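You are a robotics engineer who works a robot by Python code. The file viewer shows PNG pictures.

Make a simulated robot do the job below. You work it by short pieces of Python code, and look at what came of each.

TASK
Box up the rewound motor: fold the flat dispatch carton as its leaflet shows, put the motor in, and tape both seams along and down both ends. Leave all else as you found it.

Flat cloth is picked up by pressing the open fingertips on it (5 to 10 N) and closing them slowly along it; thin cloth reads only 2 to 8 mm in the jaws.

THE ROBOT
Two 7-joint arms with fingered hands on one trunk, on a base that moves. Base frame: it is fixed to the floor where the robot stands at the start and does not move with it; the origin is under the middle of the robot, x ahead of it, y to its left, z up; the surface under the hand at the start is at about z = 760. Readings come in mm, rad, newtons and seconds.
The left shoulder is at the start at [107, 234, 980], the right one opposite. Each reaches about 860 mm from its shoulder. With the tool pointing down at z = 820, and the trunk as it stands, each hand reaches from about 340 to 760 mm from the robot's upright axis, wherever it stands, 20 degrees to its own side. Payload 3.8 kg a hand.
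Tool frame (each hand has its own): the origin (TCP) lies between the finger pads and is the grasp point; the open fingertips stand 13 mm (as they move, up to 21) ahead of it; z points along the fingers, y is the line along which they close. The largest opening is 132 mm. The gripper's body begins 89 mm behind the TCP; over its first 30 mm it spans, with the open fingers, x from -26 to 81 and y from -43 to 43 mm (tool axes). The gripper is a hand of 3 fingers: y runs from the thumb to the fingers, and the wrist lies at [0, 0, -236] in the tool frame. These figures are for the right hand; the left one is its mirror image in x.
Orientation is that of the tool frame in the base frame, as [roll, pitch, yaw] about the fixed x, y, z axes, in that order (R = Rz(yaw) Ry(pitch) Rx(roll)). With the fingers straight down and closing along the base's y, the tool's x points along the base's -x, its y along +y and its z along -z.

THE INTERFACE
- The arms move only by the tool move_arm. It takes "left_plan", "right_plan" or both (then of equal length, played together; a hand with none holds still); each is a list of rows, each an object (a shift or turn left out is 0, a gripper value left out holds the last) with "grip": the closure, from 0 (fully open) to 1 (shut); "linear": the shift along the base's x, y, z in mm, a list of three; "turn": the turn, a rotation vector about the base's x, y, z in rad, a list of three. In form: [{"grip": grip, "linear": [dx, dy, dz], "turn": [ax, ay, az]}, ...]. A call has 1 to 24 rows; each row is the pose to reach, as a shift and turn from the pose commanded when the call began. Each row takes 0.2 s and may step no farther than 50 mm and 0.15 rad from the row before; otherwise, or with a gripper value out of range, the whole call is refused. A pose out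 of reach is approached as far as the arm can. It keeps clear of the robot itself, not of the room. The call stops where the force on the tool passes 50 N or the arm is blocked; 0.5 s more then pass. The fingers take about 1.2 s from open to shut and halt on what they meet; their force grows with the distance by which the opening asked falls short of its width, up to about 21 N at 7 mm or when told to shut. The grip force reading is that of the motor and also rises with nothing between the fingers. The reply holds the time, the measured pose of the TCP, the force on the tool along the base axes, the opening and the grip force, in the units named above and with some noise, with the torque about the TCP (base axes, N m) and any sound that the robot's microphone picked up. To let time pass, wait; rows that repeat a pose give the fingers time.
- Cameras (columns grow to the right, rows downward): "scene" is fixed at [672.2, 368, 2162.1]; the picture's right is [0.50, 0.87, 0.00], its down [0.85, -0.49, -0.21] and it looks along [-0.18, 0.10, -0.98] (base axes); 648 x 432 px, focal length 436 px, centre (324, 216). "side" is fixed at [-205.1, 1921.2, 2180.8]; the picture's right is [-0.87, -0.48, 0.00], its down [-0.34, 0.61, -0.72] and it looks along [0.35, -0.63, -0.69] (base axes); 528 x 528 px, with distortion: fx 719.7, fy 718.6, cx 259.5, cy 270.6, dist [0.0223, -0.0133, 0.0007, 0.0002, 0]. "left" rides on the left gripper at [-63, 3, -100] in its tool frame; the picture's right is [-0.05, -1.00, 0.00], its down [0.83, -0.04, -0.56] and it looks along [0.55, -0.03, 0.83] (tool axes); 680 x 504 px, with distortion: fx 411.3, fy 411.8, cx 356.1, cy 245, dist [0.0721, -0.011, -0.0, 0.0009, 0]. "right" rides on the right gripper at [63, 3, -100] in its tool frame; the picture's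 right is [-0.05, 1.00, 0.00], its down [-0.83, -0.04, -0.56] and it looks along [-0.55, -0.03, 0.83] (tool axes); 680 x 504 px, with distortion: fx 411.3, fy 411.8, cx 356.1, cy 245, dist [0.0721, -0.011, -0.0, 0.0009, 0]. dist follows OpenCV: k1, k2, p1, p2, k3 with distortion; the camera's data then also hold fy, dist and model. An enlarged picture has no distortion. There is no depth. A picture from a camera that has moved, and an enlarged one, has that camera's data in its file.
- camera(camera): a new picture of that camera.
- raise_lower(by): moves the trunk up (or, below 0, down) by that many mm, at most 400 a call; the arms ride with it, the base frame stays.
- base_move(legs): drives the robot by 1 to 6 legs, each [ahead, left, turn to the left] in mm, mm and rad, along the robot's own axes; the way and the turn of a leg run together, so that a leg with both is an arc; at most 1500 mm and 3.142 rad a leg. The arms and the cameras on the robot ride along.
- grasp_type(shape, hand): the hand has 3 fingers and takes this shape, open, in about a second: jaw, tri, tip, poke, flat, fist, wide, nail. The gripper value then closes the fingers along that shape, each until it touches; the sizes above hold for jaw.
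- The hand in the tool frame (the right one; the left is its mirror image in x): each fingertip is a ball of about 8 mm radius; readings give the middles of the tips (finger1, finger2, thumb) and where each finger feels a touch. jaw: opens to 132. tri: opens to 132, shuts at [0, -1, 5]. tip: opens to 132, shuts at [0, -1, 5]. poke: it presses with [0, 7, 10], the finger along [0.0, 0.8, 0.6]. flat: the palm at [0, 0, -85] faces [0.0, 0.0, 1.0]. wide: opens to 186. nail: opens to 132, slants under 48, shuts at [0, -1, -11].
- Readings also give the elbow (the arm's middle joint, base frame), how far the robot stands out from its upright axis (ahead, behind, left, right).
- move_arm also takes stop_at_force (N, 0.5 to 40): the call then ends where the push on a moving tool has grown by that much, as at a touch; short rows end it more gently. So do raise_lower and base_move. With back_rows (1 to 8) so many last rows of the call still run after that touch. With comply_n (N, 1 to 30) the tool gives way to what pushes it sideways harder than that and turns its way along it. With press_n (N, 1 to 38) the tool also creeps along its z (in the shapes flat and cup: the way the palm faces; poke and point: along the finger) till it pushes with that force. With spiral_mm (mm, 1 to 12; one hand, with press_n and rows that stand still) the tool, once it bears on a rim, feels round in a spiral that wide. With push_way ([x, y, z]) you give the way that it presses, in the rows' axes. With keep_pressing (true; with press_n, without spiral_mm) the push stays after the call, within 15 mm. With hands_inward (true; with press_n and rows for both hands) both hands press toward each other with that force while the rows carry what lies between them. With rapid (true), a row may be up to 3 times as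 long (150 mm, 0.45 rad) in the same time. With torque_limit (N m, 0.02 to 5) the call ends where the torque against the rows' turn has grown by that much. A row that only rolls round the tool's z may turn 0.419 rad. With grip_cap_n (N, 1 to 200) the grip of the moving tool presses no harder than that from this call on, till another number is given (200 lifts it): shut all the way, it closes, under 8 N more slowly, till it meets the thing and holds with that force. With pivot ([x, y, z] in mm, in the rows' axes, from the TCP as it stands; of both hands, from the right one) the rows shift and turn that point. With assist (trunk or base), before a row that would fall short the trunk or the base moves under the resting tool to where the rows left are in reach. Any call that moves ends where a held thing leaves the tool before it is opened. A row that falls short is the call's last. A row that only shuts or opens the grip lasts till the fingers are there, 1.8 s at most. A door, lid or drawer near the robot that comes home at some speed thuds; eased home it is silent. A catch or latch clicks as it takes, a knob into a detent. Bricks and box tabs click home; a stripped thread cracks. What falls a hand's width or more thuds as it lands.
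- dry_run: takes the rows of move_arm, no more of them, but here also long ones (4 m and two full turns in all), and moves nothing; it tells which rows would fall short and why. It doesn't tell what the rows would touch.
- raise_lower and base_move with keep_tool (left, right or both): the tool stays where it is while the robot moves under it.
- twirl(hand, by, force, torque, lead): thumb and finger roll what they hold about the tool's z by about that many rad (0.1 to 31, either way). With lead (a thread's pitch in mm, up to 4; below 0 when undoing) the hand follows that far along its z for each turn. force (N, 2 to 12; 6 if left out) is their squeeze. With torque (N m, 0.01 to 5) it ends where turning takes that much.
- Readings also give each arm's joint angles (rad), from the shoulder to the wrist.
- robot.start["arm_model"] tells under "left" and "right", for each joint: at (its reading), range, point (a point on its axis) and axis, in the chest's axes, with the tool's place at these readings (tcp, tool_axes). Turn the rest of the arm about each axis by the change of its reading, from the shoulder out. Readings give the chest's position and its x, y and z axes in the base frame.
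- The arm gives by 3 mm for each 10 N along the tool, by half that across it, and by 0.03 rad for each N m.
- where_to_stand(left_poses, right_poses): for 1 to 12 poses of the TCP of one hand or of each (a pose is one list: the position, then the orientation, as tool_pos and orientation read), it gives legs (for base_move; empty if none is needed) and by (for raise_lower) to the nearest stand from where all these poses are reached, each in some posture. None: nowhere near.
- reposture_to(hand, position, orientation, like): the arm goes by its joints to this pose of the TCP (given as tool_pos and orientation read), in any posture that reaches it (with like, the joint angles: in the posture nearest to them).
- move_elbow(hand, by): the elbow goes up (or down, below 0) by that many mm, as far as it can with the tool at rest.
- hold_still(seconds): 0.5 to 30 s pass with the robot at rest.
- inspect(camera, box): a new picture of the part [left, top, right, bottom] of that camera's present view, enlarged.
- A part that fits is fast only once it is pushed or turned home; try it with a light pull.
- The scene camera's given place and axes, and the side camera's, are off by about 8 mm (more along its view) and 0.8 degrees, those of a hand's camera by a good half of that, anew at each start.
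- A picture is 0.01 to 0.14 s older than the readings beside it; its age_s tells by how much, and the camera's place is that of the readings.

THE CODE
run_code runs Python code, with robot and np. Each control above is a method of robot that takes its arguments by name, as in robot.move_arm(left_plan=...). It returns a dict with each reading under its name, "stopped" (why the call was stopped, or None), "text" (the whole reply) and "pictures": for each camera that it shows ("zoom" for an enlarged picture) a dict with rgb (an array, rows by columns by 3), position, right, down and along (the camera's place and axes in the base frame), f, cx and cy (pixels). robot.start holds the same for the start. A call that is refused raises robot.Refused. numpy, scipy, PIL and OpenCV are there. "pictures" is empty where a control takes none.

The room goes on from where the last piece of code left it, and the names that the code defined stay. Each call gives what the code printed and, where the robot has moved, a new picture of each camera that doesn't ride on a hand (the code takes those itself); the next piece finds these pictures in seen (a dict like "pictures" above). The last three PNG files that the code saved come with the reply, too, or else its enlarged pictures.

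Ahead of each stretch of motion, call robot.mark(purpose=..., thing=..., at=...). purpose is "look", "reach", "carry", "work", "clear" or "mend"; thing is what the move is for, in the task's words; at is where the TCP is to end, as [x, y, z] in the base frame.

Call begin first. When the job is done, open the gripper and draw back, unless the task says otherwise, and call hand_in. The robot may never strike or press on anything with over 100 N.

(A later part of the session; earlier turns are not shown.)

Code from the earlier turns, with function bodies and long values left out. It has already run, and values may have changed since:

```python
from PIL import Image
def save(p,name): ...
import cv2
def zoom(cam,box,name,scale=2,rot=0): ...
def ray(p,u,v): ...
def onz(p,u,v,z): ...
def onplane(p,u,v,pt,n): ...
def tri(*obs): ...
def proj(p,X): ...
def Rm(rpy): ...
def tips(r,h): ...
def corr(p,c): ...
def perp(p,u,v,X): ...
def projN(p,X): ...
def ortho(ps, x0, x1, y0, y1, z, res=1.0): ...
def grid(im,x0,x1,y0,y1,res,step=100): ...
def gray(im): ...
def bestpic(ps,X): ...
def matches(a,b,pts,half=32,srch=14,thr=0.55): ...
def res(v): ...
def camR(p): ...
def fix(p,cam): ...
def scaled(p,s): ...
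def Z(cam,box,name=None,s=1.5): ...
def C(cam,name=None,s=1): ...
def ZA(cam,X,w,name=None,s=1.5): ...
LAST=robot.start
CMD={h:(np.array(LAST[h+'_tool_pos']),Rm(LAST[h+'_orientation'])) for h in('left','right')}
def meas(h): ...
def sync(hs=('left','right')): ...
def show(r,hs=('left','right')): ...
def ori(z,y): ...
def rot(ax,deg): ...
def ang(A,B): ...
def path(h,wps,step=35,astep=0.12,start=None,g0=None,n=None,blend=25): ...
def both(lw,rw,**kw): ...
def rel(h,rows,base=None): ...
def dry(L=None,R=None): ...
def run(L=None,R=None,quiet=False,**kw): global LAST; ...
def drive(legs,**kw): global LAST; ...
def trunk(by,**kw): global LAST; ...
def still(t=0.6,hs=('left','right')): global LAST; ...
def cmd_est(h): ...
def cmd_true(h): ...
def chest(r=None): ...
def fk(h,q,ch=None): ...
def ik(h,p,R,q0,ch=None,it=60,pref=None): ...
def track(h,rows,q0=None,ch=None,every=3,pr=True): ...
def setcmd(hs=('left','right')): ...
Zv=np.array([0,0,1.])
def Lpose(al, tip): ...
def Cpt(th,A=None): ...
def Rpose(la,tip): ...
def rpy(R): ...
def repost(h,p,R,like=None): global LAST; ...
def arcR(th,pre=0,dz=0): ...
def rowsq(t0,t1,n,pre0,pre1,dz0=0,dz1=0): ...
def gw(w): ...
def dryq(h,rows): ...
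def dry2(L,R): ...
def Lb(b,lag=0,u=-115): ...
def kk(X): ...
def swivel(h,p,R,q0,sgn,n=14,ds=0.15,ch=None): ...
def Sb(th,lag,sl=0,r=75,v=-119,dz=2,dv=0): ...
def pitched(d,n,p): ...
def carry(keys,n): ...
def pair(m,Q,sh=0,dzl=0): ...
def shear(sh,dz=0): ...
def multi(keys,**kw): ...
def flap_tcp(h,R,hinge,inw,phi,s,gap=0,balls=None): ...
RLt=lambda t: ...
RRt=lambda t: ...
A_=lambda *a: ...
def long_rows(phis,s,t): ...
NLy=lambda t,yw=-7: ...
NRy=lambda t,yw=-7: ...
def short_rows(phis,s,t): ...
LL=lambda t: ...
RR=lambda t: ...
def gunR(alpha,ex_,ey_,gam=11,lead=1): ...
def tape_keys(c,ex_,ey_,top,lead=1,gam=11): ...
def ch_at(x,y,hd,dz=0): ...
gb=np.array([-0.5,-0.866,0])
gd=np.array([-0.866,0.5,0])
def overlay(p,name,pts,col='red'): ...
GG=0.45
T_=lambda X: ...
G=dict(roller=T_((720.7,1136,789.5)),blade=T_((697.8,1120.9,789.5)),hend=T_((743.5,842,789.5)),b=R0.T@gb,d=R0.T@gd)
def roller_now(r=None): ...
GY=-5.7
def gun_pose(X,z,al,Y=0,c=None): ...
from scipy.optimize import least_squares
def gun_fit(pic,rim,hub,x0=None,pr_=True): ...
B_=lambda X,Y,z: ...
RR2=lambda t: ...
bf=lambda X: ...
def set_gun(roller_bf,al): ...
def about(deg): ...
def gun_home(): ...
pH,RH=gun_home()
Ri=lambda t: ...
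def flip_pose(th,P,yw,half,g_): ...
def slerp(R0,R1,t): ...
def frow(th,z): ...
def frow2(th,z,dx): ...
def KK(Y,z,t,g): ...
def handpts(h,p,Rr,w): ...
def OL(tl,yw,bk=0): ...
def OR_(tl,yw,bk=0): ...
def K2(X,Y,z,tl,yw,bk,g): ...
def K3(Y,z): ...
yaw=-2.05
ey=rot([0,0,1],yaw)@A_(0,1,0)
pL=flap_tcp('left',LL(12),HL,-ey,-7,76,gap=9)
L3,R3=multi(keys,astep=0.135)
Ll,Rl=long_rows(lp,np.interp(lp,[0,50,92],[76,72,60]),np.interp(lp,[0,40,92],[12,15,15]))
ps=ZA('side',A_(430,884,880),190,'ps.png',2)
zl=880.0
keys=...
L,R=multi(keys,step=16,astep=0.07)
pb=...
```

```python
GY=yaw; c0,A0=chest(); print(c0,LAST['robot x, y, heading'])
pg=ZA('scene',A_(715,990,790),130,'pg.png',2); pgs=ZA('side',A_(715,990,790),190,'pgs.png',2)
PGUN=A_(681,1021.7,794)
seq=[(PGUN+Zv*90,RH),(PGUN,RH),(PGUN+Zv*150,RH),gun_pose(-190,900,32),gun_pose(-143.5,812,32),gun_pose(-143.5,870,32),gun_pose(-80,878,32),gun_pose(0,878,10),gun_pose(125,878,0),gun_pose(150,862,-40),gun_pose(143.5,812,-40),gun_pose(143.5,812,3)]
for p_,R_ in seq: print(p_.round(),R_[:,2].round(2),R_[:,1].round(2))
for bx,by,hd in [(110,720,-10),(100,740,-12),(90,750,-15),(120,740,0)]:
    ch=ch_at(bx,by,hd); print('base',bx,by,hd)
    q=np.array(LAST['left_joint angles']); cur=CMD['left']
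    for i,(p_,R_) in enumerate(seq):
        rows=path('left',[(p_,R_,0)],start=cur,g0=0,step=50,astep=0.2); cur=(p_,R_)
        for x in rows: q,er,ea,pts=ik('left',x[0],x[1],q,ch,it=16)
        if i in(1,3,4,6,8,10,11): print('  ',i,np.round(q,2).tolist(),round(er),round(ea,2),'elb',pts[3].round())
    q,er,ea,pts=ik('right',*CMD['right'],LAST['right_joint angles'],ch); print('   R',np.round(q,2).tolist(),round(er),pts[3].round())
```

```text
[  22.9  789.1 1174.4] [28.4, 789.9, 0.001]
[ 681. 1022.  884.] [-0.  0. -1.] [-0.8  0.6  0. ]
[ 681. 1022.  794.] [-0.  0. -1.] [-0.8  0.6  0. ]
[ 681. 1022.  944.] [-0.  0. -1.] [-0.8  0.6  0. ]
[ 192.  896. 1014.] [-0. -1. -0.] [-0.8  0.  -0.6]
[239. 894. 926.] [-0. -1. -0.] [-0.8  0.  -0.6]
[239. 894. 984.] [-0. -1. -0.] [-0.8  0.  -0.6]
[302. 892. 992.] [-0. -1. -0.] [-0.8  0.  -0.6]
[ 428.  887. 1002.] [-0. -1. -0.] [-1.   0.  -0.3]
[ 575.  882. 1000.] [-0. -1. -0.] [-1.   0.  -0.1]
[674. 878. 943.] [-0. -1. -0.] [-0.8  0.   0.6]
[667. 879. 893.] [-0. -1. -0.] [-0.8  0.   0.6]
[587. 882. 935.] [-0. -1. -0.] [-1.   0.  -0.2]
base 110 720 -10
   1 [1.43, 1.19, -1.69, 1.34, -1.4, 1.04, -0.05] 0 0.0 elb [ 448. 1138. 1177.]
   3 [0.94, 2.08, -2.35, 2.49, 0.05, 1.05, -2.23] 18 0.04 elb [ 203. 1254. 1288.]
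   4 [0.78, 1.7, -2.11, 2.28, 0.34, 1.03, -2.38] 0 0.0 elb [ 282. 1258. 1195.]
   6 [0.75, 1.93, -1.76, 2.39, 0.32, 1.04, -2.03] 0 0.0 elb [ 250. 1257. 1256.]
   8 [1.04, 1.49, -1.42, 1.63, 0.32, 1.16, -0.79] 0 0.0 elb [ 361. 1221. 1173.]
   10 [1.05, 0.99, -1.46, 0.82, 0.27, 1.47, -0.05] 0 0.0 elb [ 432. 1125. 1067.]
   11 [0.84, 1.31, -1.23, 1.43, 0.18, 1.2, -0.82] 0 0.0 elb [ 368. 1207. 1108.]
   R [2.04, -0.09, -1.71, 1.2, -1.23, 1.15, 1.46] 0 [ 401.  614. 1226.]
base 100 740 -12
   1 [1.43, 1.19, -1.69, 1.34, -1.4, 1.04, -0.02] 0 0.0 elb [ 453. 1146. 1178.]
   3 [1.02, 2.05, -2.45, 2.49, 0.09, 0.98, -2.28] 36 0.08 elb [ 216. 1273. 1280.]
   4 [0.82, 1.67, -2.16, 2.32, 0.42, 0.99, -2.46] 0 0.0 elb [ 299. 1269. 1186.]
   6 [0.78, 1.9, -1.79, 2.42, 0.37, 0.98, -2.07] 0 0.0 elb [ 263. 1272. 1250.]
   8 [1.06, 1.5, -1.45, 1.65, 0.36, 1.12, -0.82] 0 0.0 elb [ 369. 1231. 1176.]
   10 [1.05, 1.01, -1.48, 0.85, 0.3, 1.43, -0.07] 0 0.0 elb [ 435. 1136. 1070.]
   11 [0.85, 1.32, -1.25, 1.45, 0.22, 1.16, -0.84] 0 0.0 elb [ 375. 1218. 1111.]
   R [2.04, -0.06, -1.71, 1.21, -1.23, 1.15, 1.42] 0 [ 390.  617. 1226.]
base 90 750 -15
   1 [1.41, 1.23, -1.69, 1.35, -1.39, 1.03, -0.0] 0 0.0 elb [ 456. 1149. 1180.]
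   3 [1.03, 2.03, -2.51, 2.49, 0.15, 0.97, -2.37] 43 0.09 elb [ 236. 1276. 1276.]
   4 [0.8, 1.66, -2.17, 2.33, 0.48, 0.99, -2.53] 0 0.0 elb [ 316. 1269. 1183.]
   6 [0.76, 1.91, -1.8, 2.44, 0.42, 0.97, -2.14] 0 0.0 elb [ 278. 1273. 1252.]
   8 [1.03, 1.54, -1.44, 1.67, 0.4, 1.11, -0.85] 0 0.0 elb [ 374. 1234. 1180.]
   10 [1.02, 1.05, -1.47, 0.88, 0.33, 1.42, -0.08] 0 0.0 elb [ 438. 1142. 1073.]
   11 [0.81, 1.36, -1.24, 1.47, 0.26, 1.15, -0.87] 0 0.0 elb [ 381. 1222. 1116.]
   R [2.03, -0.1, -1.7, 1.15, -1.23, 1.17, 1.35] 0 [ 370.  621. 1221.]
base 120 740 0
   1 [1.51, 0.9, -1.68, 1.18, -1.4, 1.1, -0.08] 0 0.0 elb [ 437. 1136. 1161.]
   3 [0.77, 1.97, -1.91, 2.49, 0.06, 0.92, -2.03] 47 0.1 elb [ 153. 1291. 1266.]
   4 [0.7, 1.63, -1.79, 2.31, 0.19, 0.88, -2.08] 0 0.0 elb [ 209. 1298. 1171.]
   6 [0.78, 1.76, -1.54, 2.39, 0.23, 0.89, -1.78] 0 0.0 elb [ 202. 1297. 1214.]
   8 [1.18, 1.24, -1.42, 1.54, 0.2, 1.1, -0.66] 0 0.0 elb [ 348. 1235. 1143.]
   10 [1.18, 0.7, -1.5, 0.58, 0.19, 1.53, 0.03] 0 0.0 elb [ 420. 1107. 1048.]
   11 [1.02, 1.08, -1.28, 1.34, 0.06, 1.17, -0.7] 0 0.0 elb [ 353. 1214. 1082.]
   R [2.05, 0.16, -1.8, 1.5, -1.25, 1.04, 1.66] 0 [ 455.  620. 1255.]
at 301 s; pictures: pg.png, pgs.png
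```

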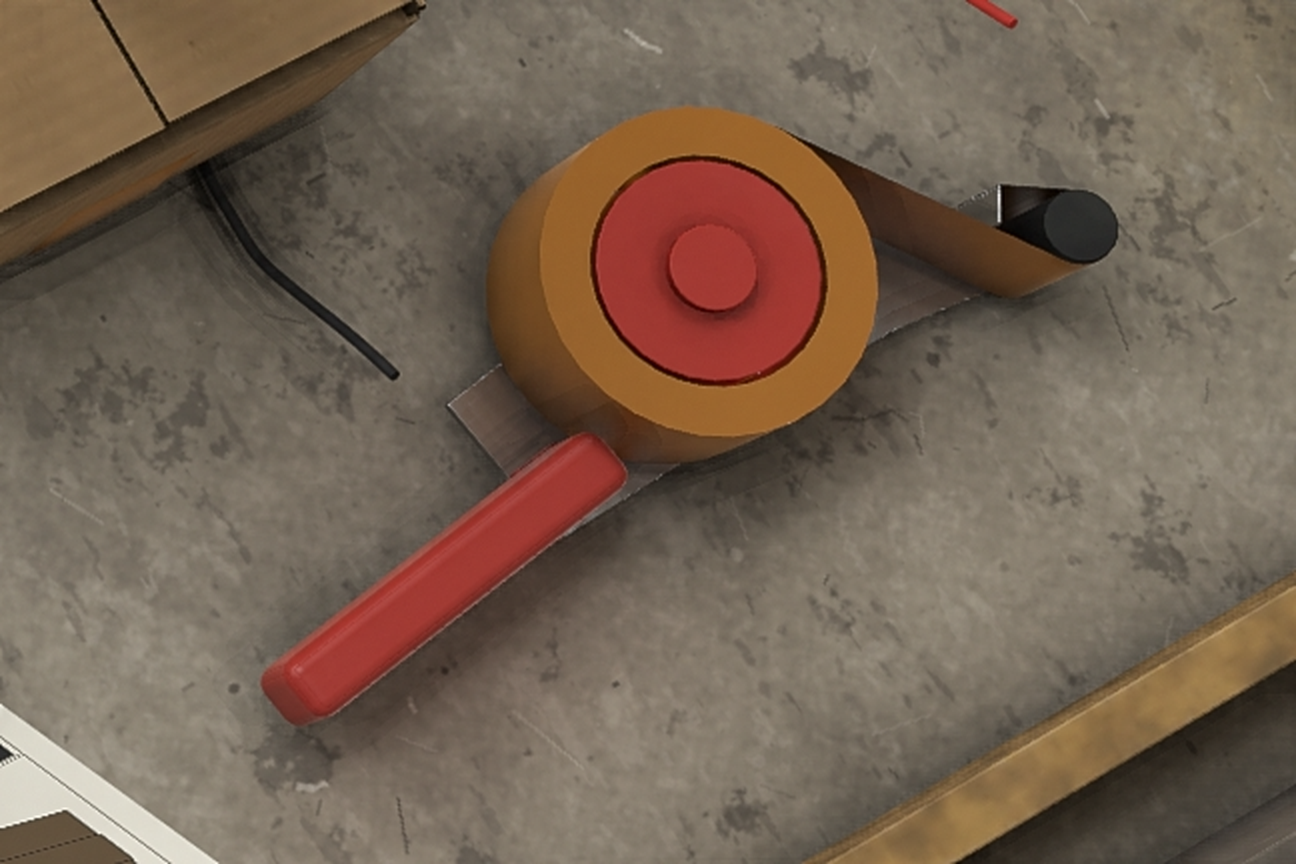

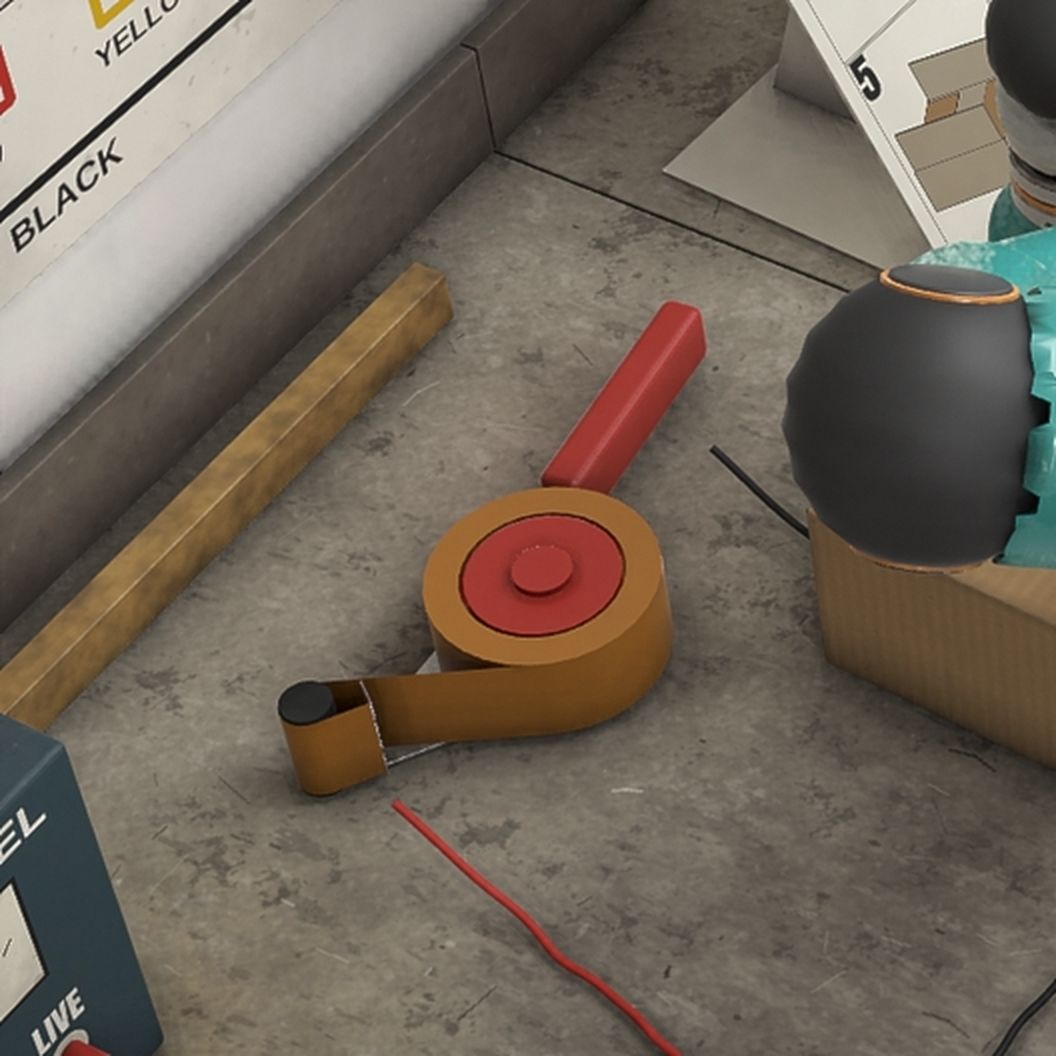

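```python
hub=tri((pg,712,268),(pgs,541,569)); rol=tri((pg,709,271),(pgs,543,576)); rlr=tri((pg,1081,227),(pgs,306,703)); he=tri((pg,300,692),(pgs,680,305))
for n_,x in zip(['hub','roll','roller','hend'],[hub,rol,rlr,he]): print(n_,x[0].round(1),x[1])
bs=onz(pgs,497,152,760); print('backsplash',bs.round(1),onplane(pgs,476,50,bs,A_(1,0,0)).round(1)); t_=onplane(pgs,476,50,bs,A_(1,0,0)); print(onz(pgs,462,45,t_[2]).round(1))
print('roll radius',np.linalg.norm(onz(pg,541,265,rol[0][2])-onz(pg,877,275,rol[0][2]))/2)
v=rol[0]-rlr[0]; print(v,np.degrees(np.arctan2(v[1],v[0])),np.degrees(np.arctan2(1021.7-1136,681-720.7)))
print(RH, gw(110), GG)
```

```text
hub [ 678.1 1026.1  817.8] [0.3, 0.3]
roll [ 678.1 1026.5  813.5] [0.2, 0.2]
roller [ 724.1 1138.6  815.4] [0.1, 0.1]
hend [730.2 842.8 802.9] [1.7, 1.7]
backsplash [912.4 761.1 760. ] [912.4 762.1 831.8]
[921.2 762.4 831.8]
roll radius 53.872772606490514
[ -46.  -112.1   -1.9] -112.30726117998563 -109.15372904785929
[[-0.6 -0.8 -0. ]
 [-0.8  0.6  0. ]
 [-0.   0.  -1. ]] 0.16666666666666663 0.45
at 301 s; pictures: none, as the robot has not moved
```

```python
print([l for l in LAST['text'].split('\n') if l.startswith('stands out')])
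PGUN=A_(678.1,1026.3,794); RG=rot([0,0,1],-3.15)@RH
robot.mark(purpose='work',thing='long top flaps of the dispatch carton',at=B_(38,0,876.5).round().tolist())
r=run(None,[CMD['right']+(1.0,)]*3,press_n=13,keep_pressing=True); print(bf(meas('right')[0]))
La=path('left',[(B_(-84,50,915),LL(14),1),(B_(-30,150,935),slerp(LL(14),RG,0.3),0.7),(A_(560,1050,925),slerp(LL(14),RG,0.8),0.2),(A_(650,1030,900),RG,0)],step=36)
print(len(La),dryq('left',La))
```

```text
['stands out: [492.0, 280.0, 503.0, 311.0]']
t 302.3 stopped: None
  right [468.1 883.5 876.5] z [0.01, -0.0, -1.0] y [-1.0, 0.04, -0.01] F [-1.3, -3.4, 10.3] T [-0.1, 0.02, -0.03] w 0.0 gf 20.8 
      q [2.087, 0.227, -1.997, 1.325, -1.014, 0.967, 1.307] elb [365.2, 648.0, 1269.1]
  > left_mean force: [0.92, -0.61, 2.03]
  > right_mean force: [-0.81, -1.75, 7.45]
  > right_still pressing with: 13
  > right joints allow a turn about the tool's z of: [2.269, -4.363]
[ 37.8   0.9 876.5]
12 every row is in reach
at 302 s; pictures: scene, side
```

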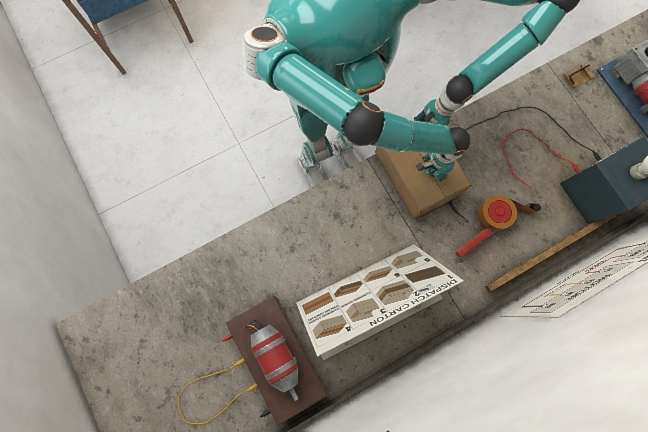

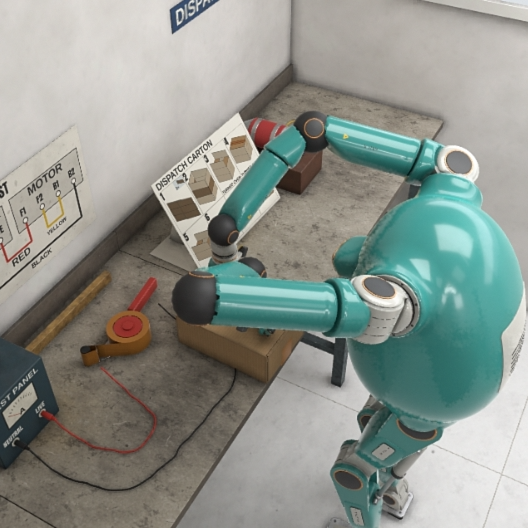

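```python
robot.mark(purpose='reach',thing='tape gun',at=PGUN.round().tolist())
r=run(La,quiet=True); show(r)
b=C('right','b0.png',1.5)
if not r['stopped'] and abs(bf(meas('right')[0])[2]-876.5)<3:
    r=drive([[87,-63,-0.1745]],keep_tool='both'); print(bf(meas('right')[0]))
    a=C('left','a.png',1.5); b=C('right','b.png',1.5)
```

```text
t 305.3 stopped: None
  left [ 649.7 1030.1  900.2] z [0.0, 0.01, -1.0] y [-0.77, 0.63, 0.0] F [-1.3, 0.3, 0.2] T [0.01, -0.02, -0.01] w 120.2 gf 0.0 
      q [1.759, 0.731, -1.822, 0.867, -1.133, 1.269, -0.283] elb [374.2, 1115.8, 1211.4]
  right [468.1 883.7 876.2] z [0.01, -0.0, -1.0] y [-1.0, 0.04, -0.01] F [-1.8, -1.2, 11.7] T [-0.05, 0.04, -0.04] w 0.0 gf 20.5 
      q [2.091, 0.229, -1.997, 1.328, -1.016, 0.965, 1.309] elb [365.2, 648.0, 1269.1]
  > right_still pressing with: 13
  > left joints allow a turn about the tool's z of: [2.618, -3.491]
t 308.3 stopped: None
  left [ 649.3 1031.5  900.6] z [0.01, 0.01, -1.0] y [-0.77, 0.64, -0.0] F [-0.2, -0.1, 1.1] T [-0.03, 0.02, 0.02] w 131.5 gf 0.1 
      q [1.792, 1.381, -1.957, 1.604, -1.283, 1.086, -0.066] elb [412.9, 1161.6, 1267.8]
  right [468.1 883.8 876.2] z [0.01, -0.0, -1.0] y [-1.0, 0.04, -0.01] F [-0.5, -1.0, 11.5] T [-0.05, 0.04, -0.01] w 0.0 gf 20.8 
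      q [2.171, -0.117, -1.869, 1.19, -1.002, 1.018, 1.395] elb [385.9, 635.3, 1257.4]
  > right_still pressing with: 13
  base [108.2, 718.9, -0.169] chest [102.2, 721.9, 1175.1]
[ 37.8   1.2 876.2]
at 308 s; pictures: scene, side, b0.png, a.png, b.png
```

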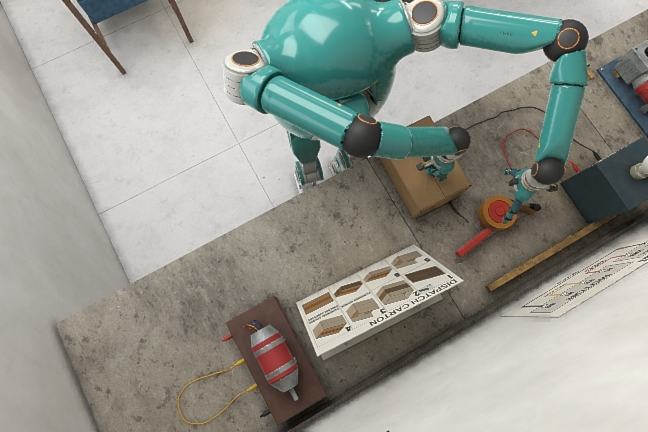

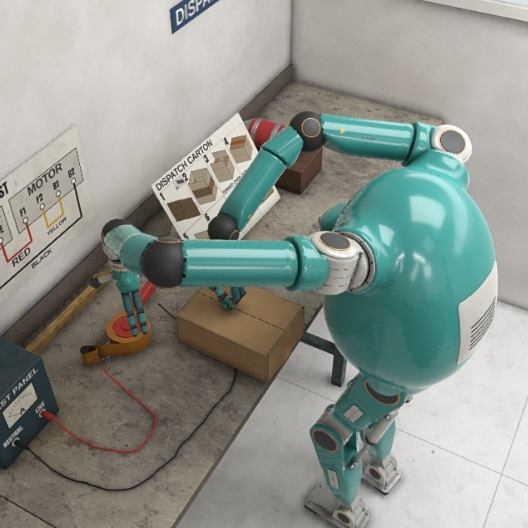

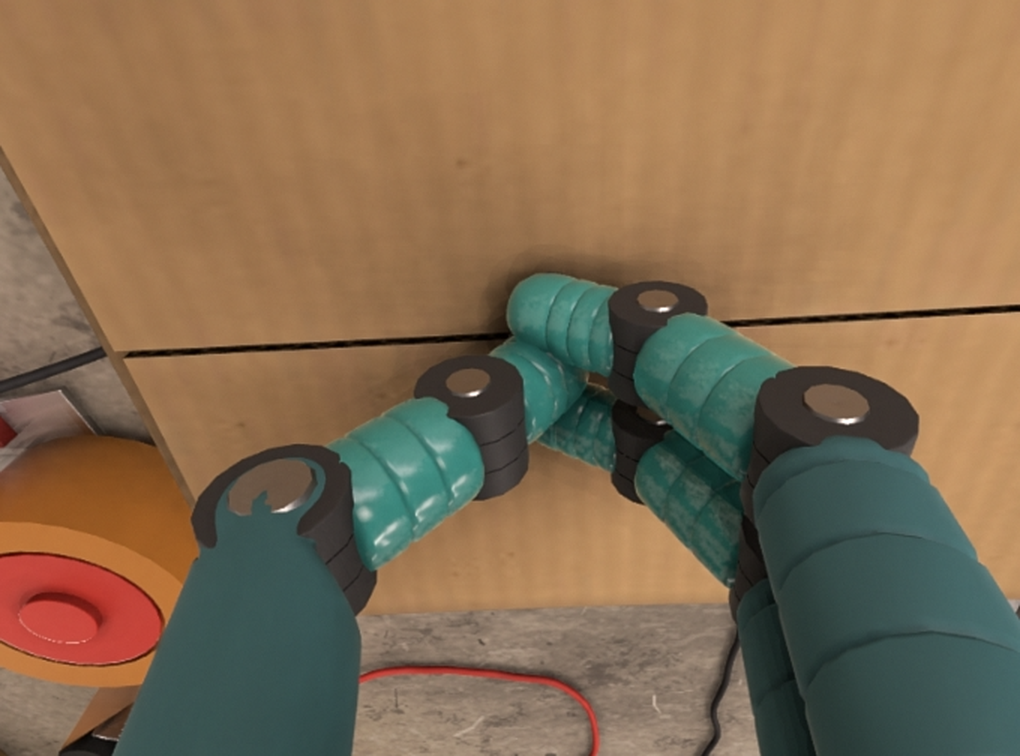

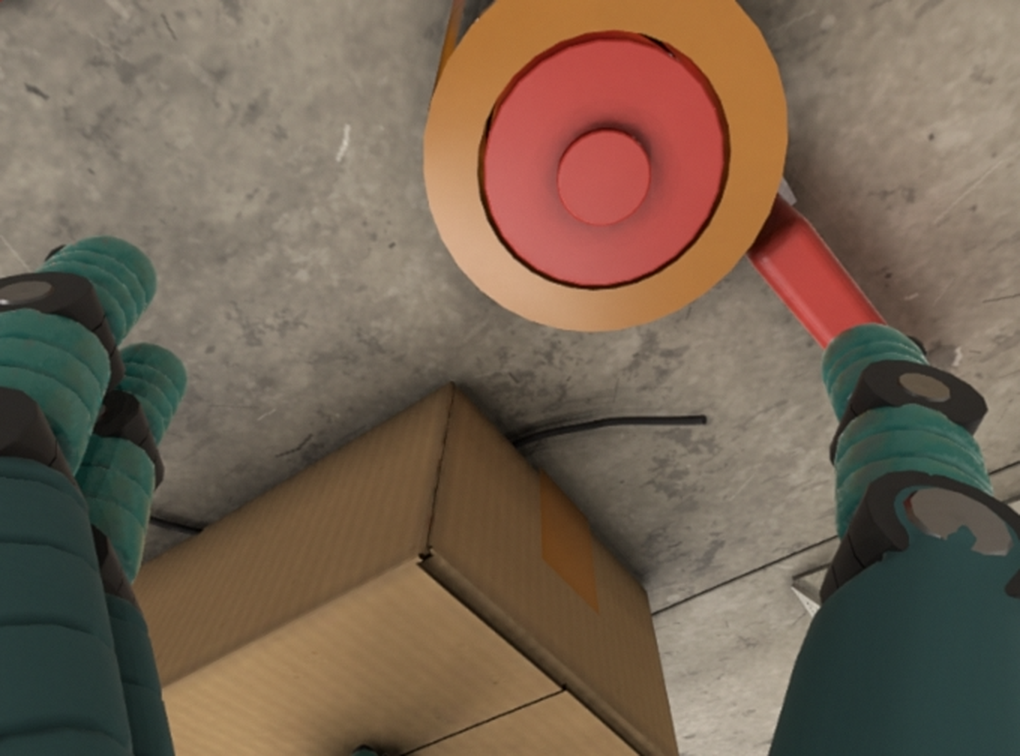

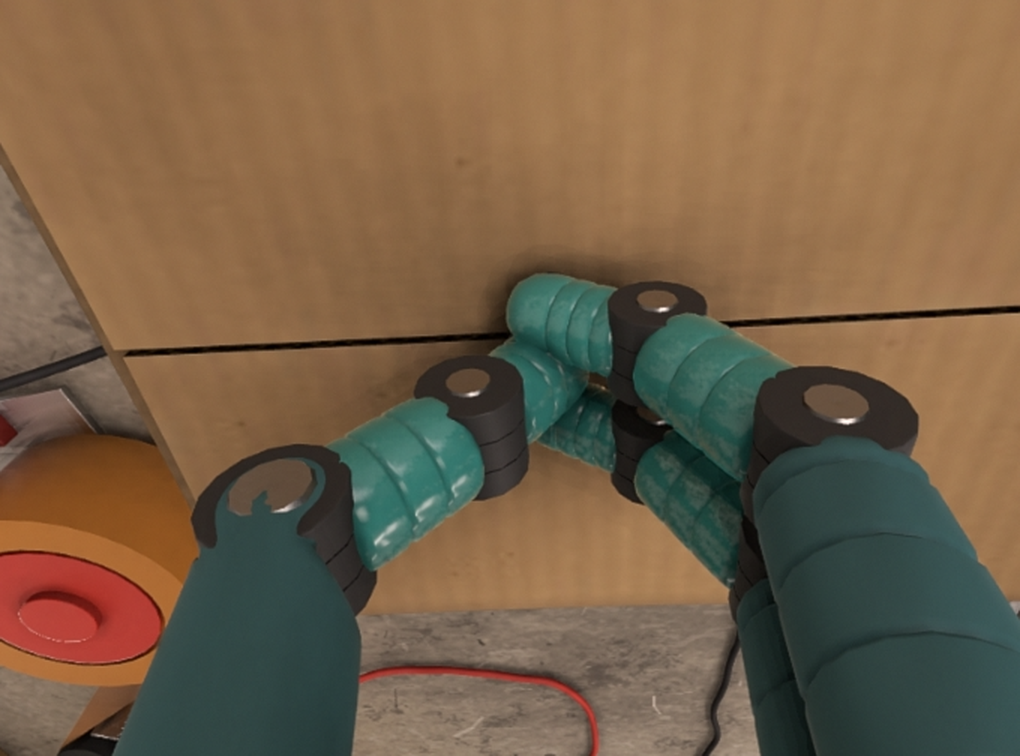

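```python
hc=onz(a,604,177,817.8); print(hc.round(1), bf(onz(a,564,690,866)),bf(onz(a,453,383,760)))
setcmd(['left'])
PGUN=A_((hc[0]+678.1)/2,(hc[1]+1026.2)/2,794)
if np.linalg.norm(hc[:2]-A_(678.1,1026.2))<4:
    La=path('left',[(PGUN+Zv*50,RG,0),(PGUN,RG,0)],step=26)
    r=run(La,quiet=True); show(r,['left'])
    if not r['stopped'] and np.linalg.norm(r['left_force'])<3:
        r=run([(PGUN,RG,GG)]); print(r['left_fingertips'])
    a=C('left','a.png',1.5)
```

```text
[ 679.5 1023.2  817.8] [129.4  -0.6 866. ] [130.5  88.1 760. ]
t 309.6 stopped: None
  left [ 678.5 1025.5  794.1] z [0.0, 0.0, -1.0] y [-0.77, 0.64, -0.0] F [-0.2, -0.2, 0.2] T [0.02, 0.0, -0.01] w 131.5 gf 0.0 
      q [1.557, 1.164, -1.925, 1.333, -1.257, 0.932, -0.154] elb [453.3, 1128.6, 1200.7]
  > right_still pressing with: 13
  > left joints allow a turn about the tool's z of: [2.793, -3.316]
t 311.1 stopped: None
  left [ 677.7 1024.8  794.3] z [-0.0, 0.0, -1.0] y [-0.77, 0.64, 0.0] F [0.2, -1.3, -0.6] T [0.05, 0.1, -0.02] w 100.0 gf 21.1 
      q [1.557, 1.162, -1.927, 1.335, -1.258, 0.932, -0.148] elb [456.7, 1126.8, 1200.2]
  > left_mean force: [0.14, -0.16, -0.05]
  > left_touch: [[-10.9, 50.9, 5.0], [9.7, 51.7, 6.2], [0.4, -53.3, 4.1]]
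  > right_mean force: [-1.59, -0.59, 12.95]
  > right_still pressing with: 13
  > left joints allow a turn about the tool's z of: [2.793, -3.316]
[[-12.6, 57.0, 4.4], [12.0, 56.8, 6.4], [-0.6, -59.1, 5.3]]
at 311 s; pictures: scene, side, a.png
```

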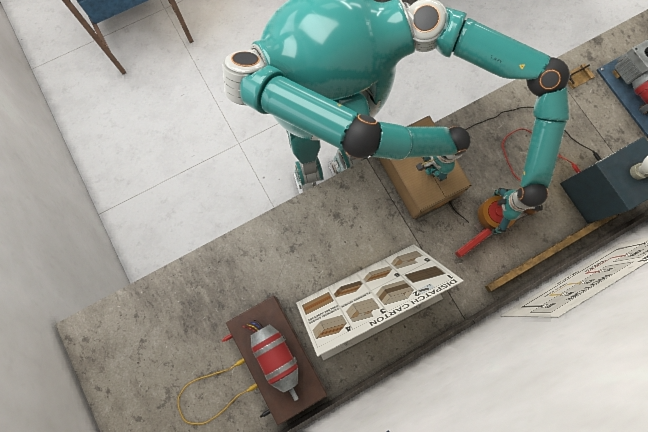

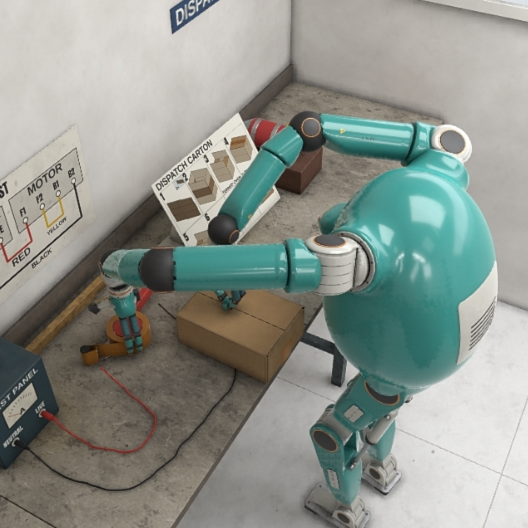

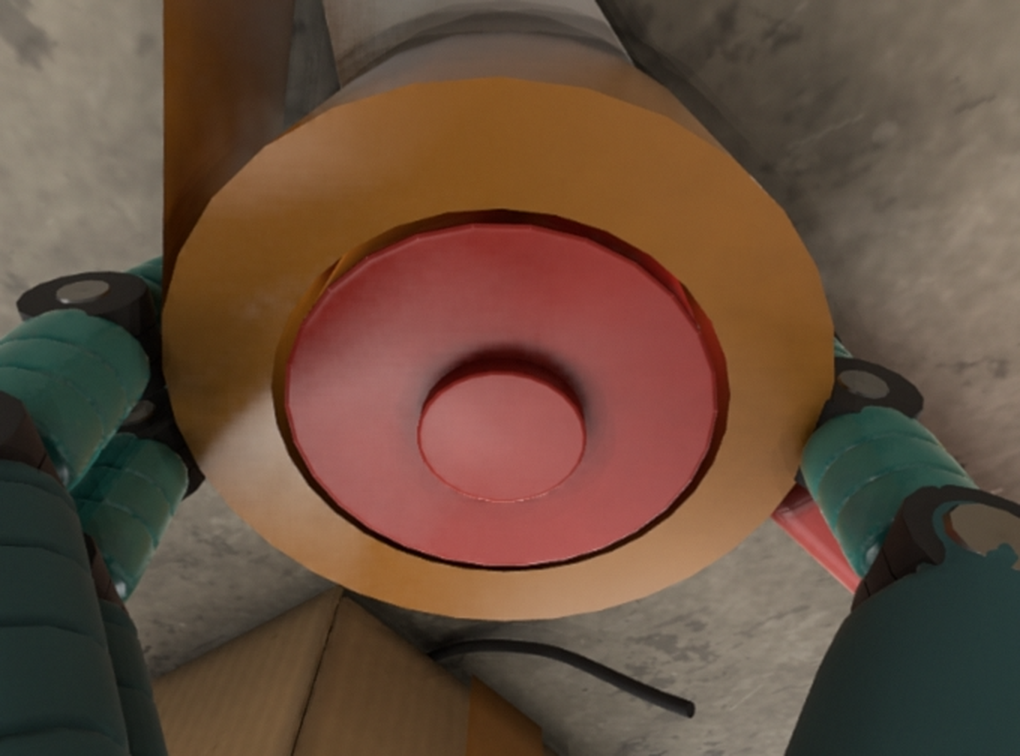

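```python
pg=ZA('scene',A_(715,990,790),130,'pg.png',2); pgs=ZA('side',A_(715,990,790),190,None,2)
p=C('scene',None,2); q=C('side','s1.png',2); save(pgs,'pgs.png')
```

```text
at 311 s; pictures: pg.png, s1.png, pgs.png
```

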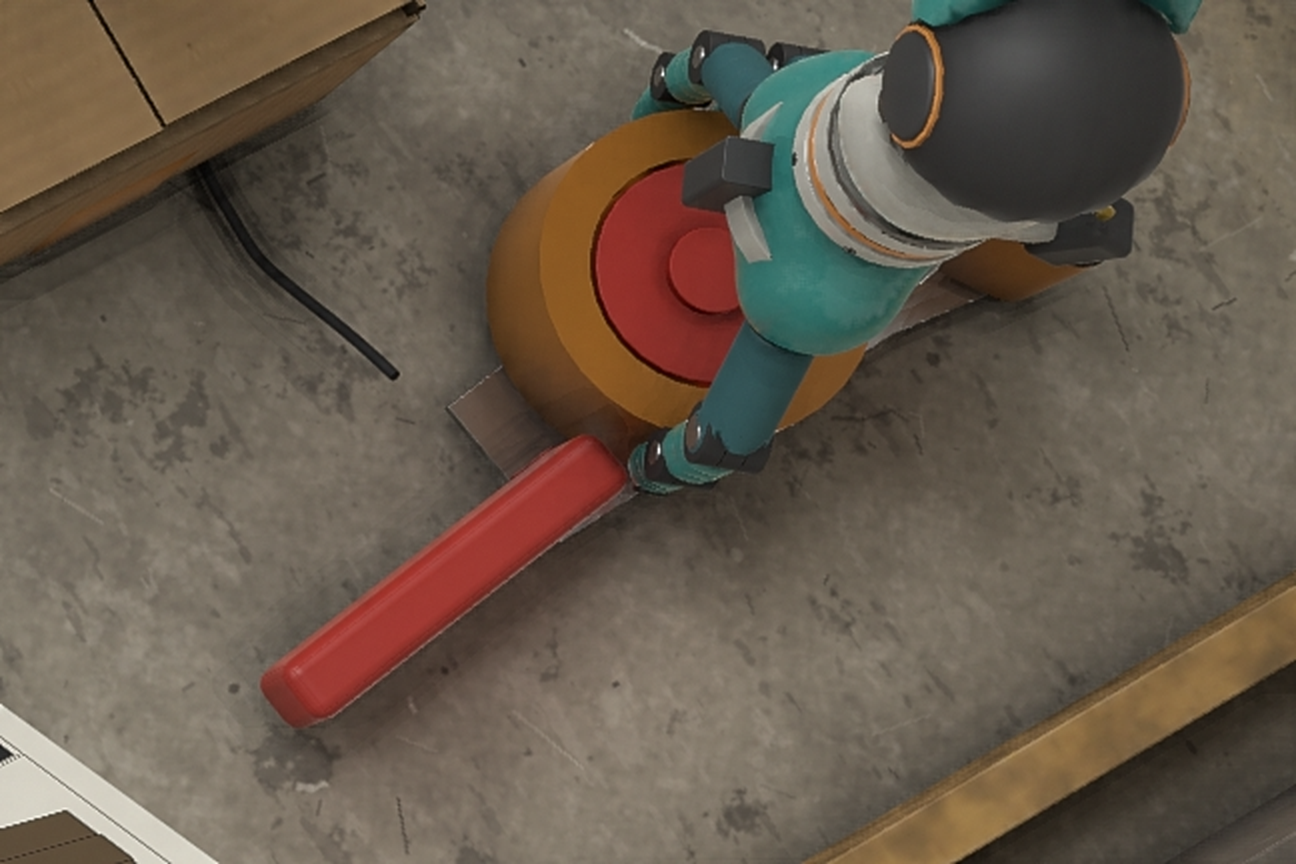

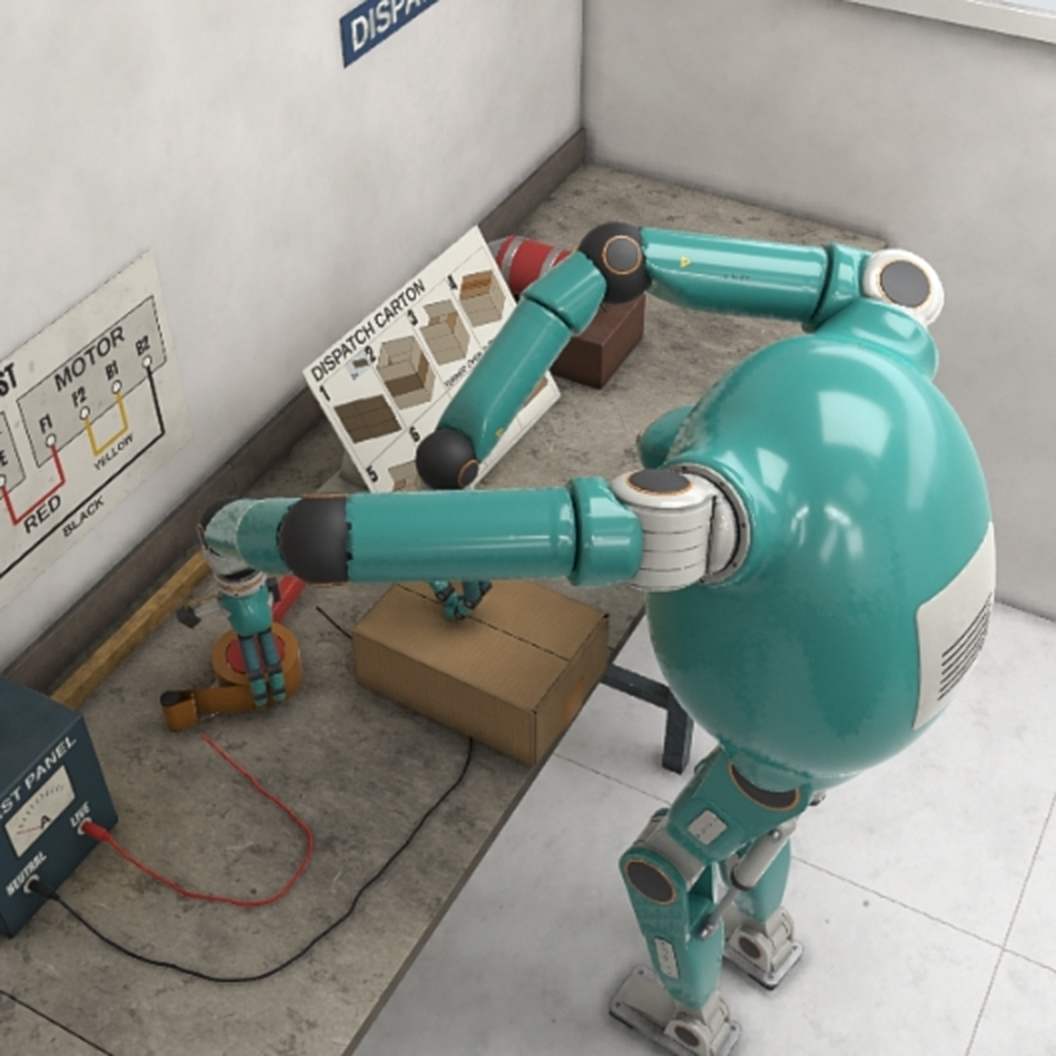

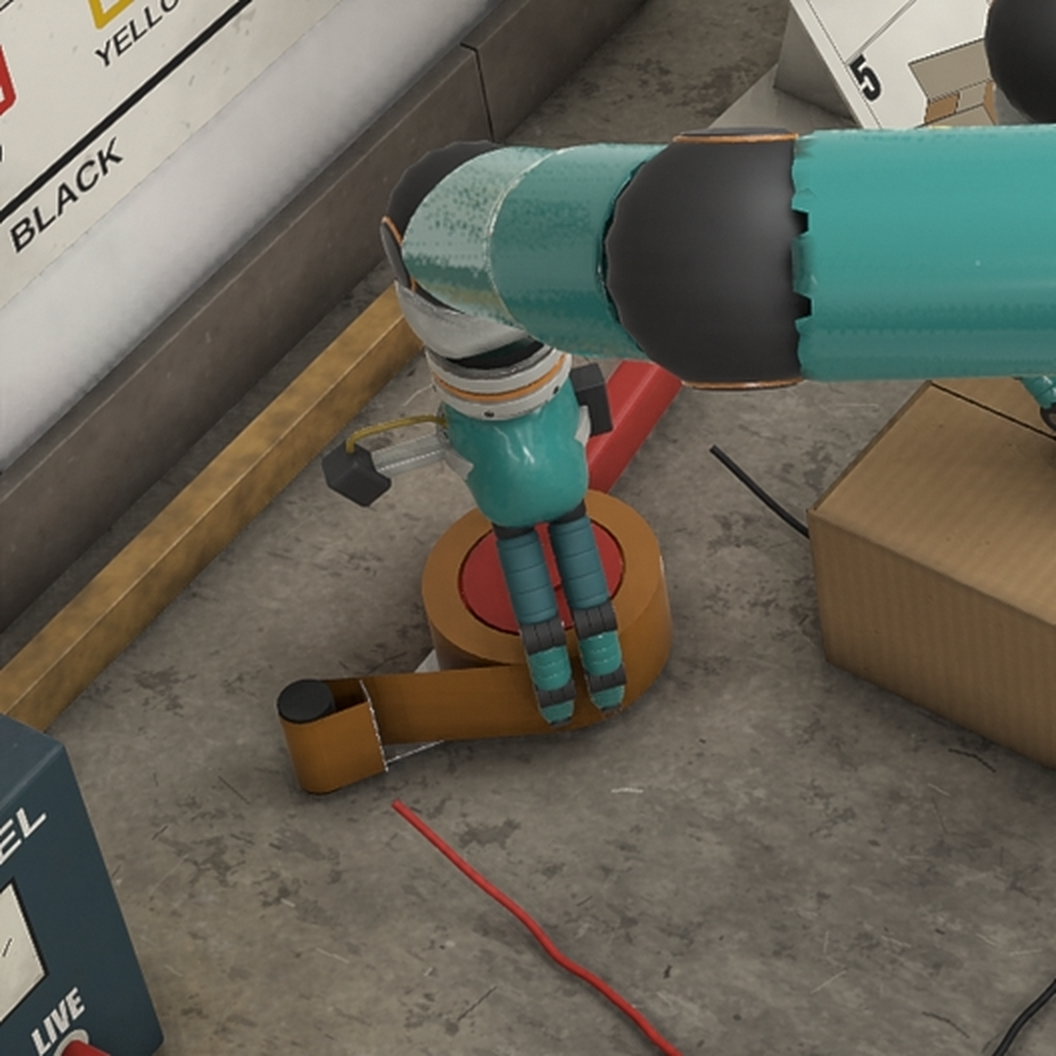

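```python
p0,R0=meas('left'); Gold=dict(G)
rl=onz(pgs,305,701,815.4); print(rl)
dz=rot([0,0,1],-3.3)
G={'roller':R0.T@(A_(rl[0],rl[1],789.5)-p0),'b':R0.T@(dz@gb),'d':R0.T@(dz@gd),'hend':R0.T@(A_(731,841,789.5)-p0)}
G['blade']=G['roller']+26*G['b']+12*G['d']; G['roll']=R0.T@(A_(678.4,1026,789.5)-p0); print({k:v.round(2) for k,v in G.items()})
c0,A0=chest(); print(c0,A0.round(2))
sil=[(648,600),(655,655),(680,705),(715,745),(860,768),(915,735),(965,680),(992,600),(995,540),(980,460),(945,395),(815,335),(750,355),(705,395)]
def resid(x):
    c=c0+A0@A_(x[0],0,x[1]); S=np.diag(1/np.array([x[2],x[3],x[4]]))@A0.T; o_=[]
    for uv in sil:
        o,d=ray(q,*uv); o2=S@(o-c); d2=S@d; d2/=np.linalg.norm(d2); o_.append((np.linalg.norm(o2-d2*(o2@d2))-1)*170)
    return o_+[(x[3]-190)*0.05]
sol=least_squares(resid,[0,-80,150,190,220]); print(sol.x.round(),np.round(sol.fun))
EC=c0+A0@A_(sol.x[0],0,sol.x[1]); th,ph_=np.meshgrid(np.linspace(0,np.pi,60),np.linspace(0,2*np.pi,120))
EP=EC+(np.stack([np.sin(th)*np.cos(ph_),np.sin(th)*np.sin(ph_),np.cos(th)],-1).reshape(-1,3)*sol.x[2:])@A0.T
def gunpts(p_,R_):
    n=np.cross(G['b'],G['d']); o=[]
    for s_ in(-28,28):
        for t in np.linspace(0,2*np.pi,12,endpoint=False): o.append(G['roll']+54*(np.cos(t)*G['b']+np.sin(t)*G['d'])+n*s_)
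        for t in np.linspace(0,2*np.pi,8,endpoint=False): o.append(G['roller']+12*(np.cos(t)*G['b']+np.sin(t)*G['d'])+n*s_)
        for t in np.linspace(0.35,1,5): o.append(G['roll']+(G['hend']-G['roll'])*t+n*s_*0.6)
    return p_+np.array(o)@R_.T
def dbox(P):
    Q=np.abs(np.array([bf(x) for x in P])-A_(0,0,813))-A_(131.5,91.5,53); return float(np.linalg.norm(np.maximum(Q,0),axis=1).min())
def dseg(P,a,b):
    t=np.clip((P-a)@(b-a)/((b-a)@(b-a)),0,1); return float(np.linalg.norm(P-a-np.outer(t,b-a),axis=1).min())
def check(rows,every=2):
    q_=np.array(LAST['left_joint angles']); pr,Rr=meas('right')
    for i,(p_,R_,g_) in enumerate(rows):
        q_,er,ea,pts=ik('left',p_,R_,q_,it=16); P_=gunpts(p_,R_); H=handpts('left',p_,R_,104)
        if i%every==0 or i==len(rows)-1:
            dt=min(np.linalg.norm(EP-x,axis=1).min() for x in P_)
            print(i,p_.round(),np.round(q_,1).tolist(),round(er),'| trunk',round(dt),'box',round(dbox(P_)),'hbox',round(dbox(H)),'zmin',round(P_[:,2].min()),'rhand',round(dseg(P_,pr,pr-Rr[:,2]*236)),'upper',round(dseg(P_,pts[1],pts[3])),'fore',round(dseg(P_,pts[3],pts[5])))
pN,RN=gun_pose(-158,812,32)
R1=slerp(RG,RN,0.12)
wps=[(PGUN+Zv*45,RG,GG),(A_(665,1050,905),slerp(RG,RN,0.15),GG),(A_(540,1100,955),slerp(RG,RN,0.5),GG),(A_(350,1090,960),slerp(RG,RN,0.88),GG),(A_(pN[0]+2,1030,940),RN,GG),(pN,RN,GG)]
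Lc=path('left',wps,step=30,astep=0.085); print(len(Lc),np.degrees(ang(RG,RN))); check(Lc)
print(dryq('left',Lc[1::2]+[Lc[-1]]))
```

```text
[ 725.1 1137.9  815.4]
{'roller': array([-117.3,   35.7,    5. ]), 'b': array([ 1. , -0.1, -0. ]), 'd': array([0.1, 1. , 0. ]), 'hend': array([ 107.5, -158.3,    4.3]), 'blade': array([-90.1,  44.7,   5. ]), 'roll': array([-1.4,  0.2,  4.8])}
[ 102.7  721.6 1175.1] [[ 1.   0.2  0.2]
 [-0.2  1.  -0. ]
 [-0.2  0.   1. ]]
[  -4. -179.  190.  218.  280.] [-4.  2.  1.  1. -2. -2.  3.  1. -1. -1. -1.  0.  1. -0.  1.]
27 90.00198268910621
0 [ 679. 1025.  824.] [1.6, 1.2, -1.9, 1.4, -1.3, 1.0, -0.1] 0 | trunk 445 box 73 hbox 98 zmin 791 rhand 203 upper 419 fore 219
2 [ 671. 1038.  874.] [1.6, 1.4, -1.7, 1.4, -1.2, 1.1, -0.3] 0 | trunk 435 box 71 hbox 108 zmin 826 rhand 204 upper 406 fore 219
4 [ 652. 1055.  910.] [1.5, 1.5, -1.6, 1.5, -1.0, 1.1, -0.4] 0 | trunk 422 box 69 hbox 116 zmin 842 rhand 195 upper 396 fore 219
6 [ 613. 1071.  926.] [1.4, 1.7, -1.5, 1.5, -0.8, 1.1, -0.6] 0 | trunk 390 box 71 hbox 126 zmin 840 rhand 177 upper 389 fore 219
8 [ 575. 1086.  941.] [1.2, 1.8, -1.5, 1.6, -0.6, 1.1, -0.8] 0 | trunk 361 box 96 hbox 129 zmin 840 rhand 166 upper 370 fore 219
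10 [ 535. 1100.  955.] [1.1, 1.9, -1.5, 1.6, -0.4, 1.2, -1.0] 0 | trunk 332 box 121 hbox 143 zmin 842 rhand 142 upper 346 fore 219
12 [ 482. 1097.  957.] [1.0, 2.0, -1.5, 1.6, -0.1, 1.3, -1.3] 0 | trunk 287 box 120 hbox 142 zmin 834 rhand 114 upper 320 fore 219
14 [ 428. 1094.  958.] [0.9, 2.0, -1.6, 1.7, 0.0, 1.3, -1.5] 0 | trunk 245 box 113 hbox 134 zmin 830 rhand 113 upper 288 fore 218
16 [ 374. 1091.  959.] [0.7, 2.0, -1.7, 1.7, 0.2, 1.5, -1.8] 0 | trunk 206 box 102 hbox 123 zmin 829 rhand 142 upper 244 fore 213
18 [ 321. 1076.  955.] [0.6, 2.0, -1.7, 1.8, 0.2, 1.5, -2.0] 0 | trunk 163 box 78 hbox 103 zmin 826 rhand 169 upper 194 fore 211
20 [ 269. 1049.  946.] [0.5, 1.9, -1.7, 1.9, 0.2, 1.5, -2.1] 0 | trunk 114 box 42 hbox 101 zmin 819 rhand 193 upper 150 fore 212
22 [ 230. 1014.  938.] [0.3, 1.9, -1.7, 2.0, 0.2, 1.4, -2.3] 0 | trunk 66 box 17 hbox 114 zmin 813 rhand 208 upper 121 fore 215
24 [229. 955. 932.] [0.3, 1.8, -1.6, 2.2, 0.2, 1.2, -2.3] 0 | trunk 17 box 16 hbox 76 zmin 806 rhand 188 upper 128 fore 219
26 [228. 896. 926.] [0.3, 1.7, -1.5, 2.3, 0.3, 1.0, -2.3] 0 | trunk 7 box 15 hbox 25 zmin 800 rhand 182 upper 143 fore 219
every row is in reach
at 311 s; pictures: scene, side
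```

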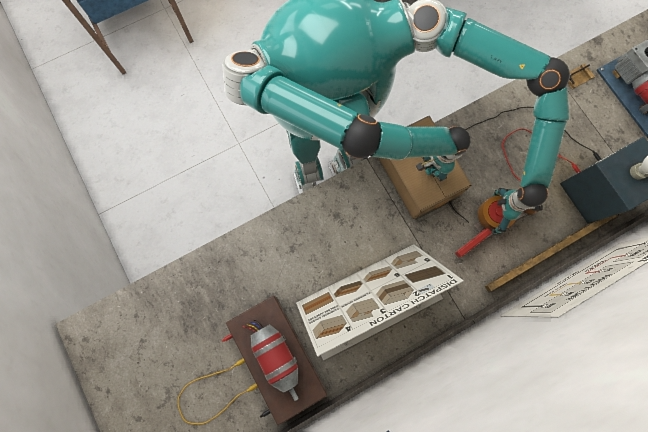

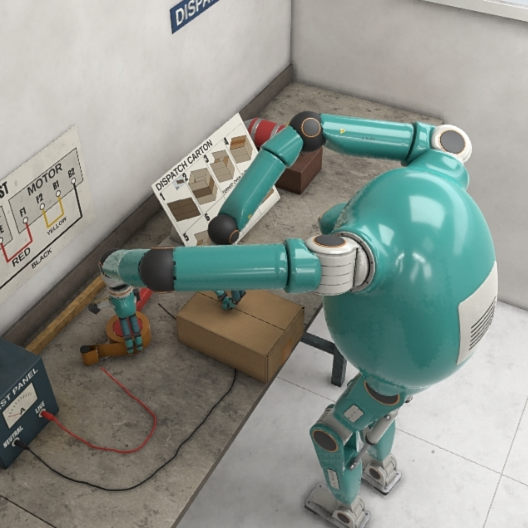

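```python
pt=Z('scene',[200,0,470,180],'pt.png',2)
im=pt['rgb'].copy()
for x in EP[::7]:
    u,v=proj(pt,x)
    if 0<=u<im.shape[1] and 0<=v<im.shape[0]: cv2.circle(im,(int(u),int(v)),1,(255,0,0),-1)
Image.fromarray(im).save('pt2.png')
```

```text
at 311 s; pictures: pt.png, pt2.png
```

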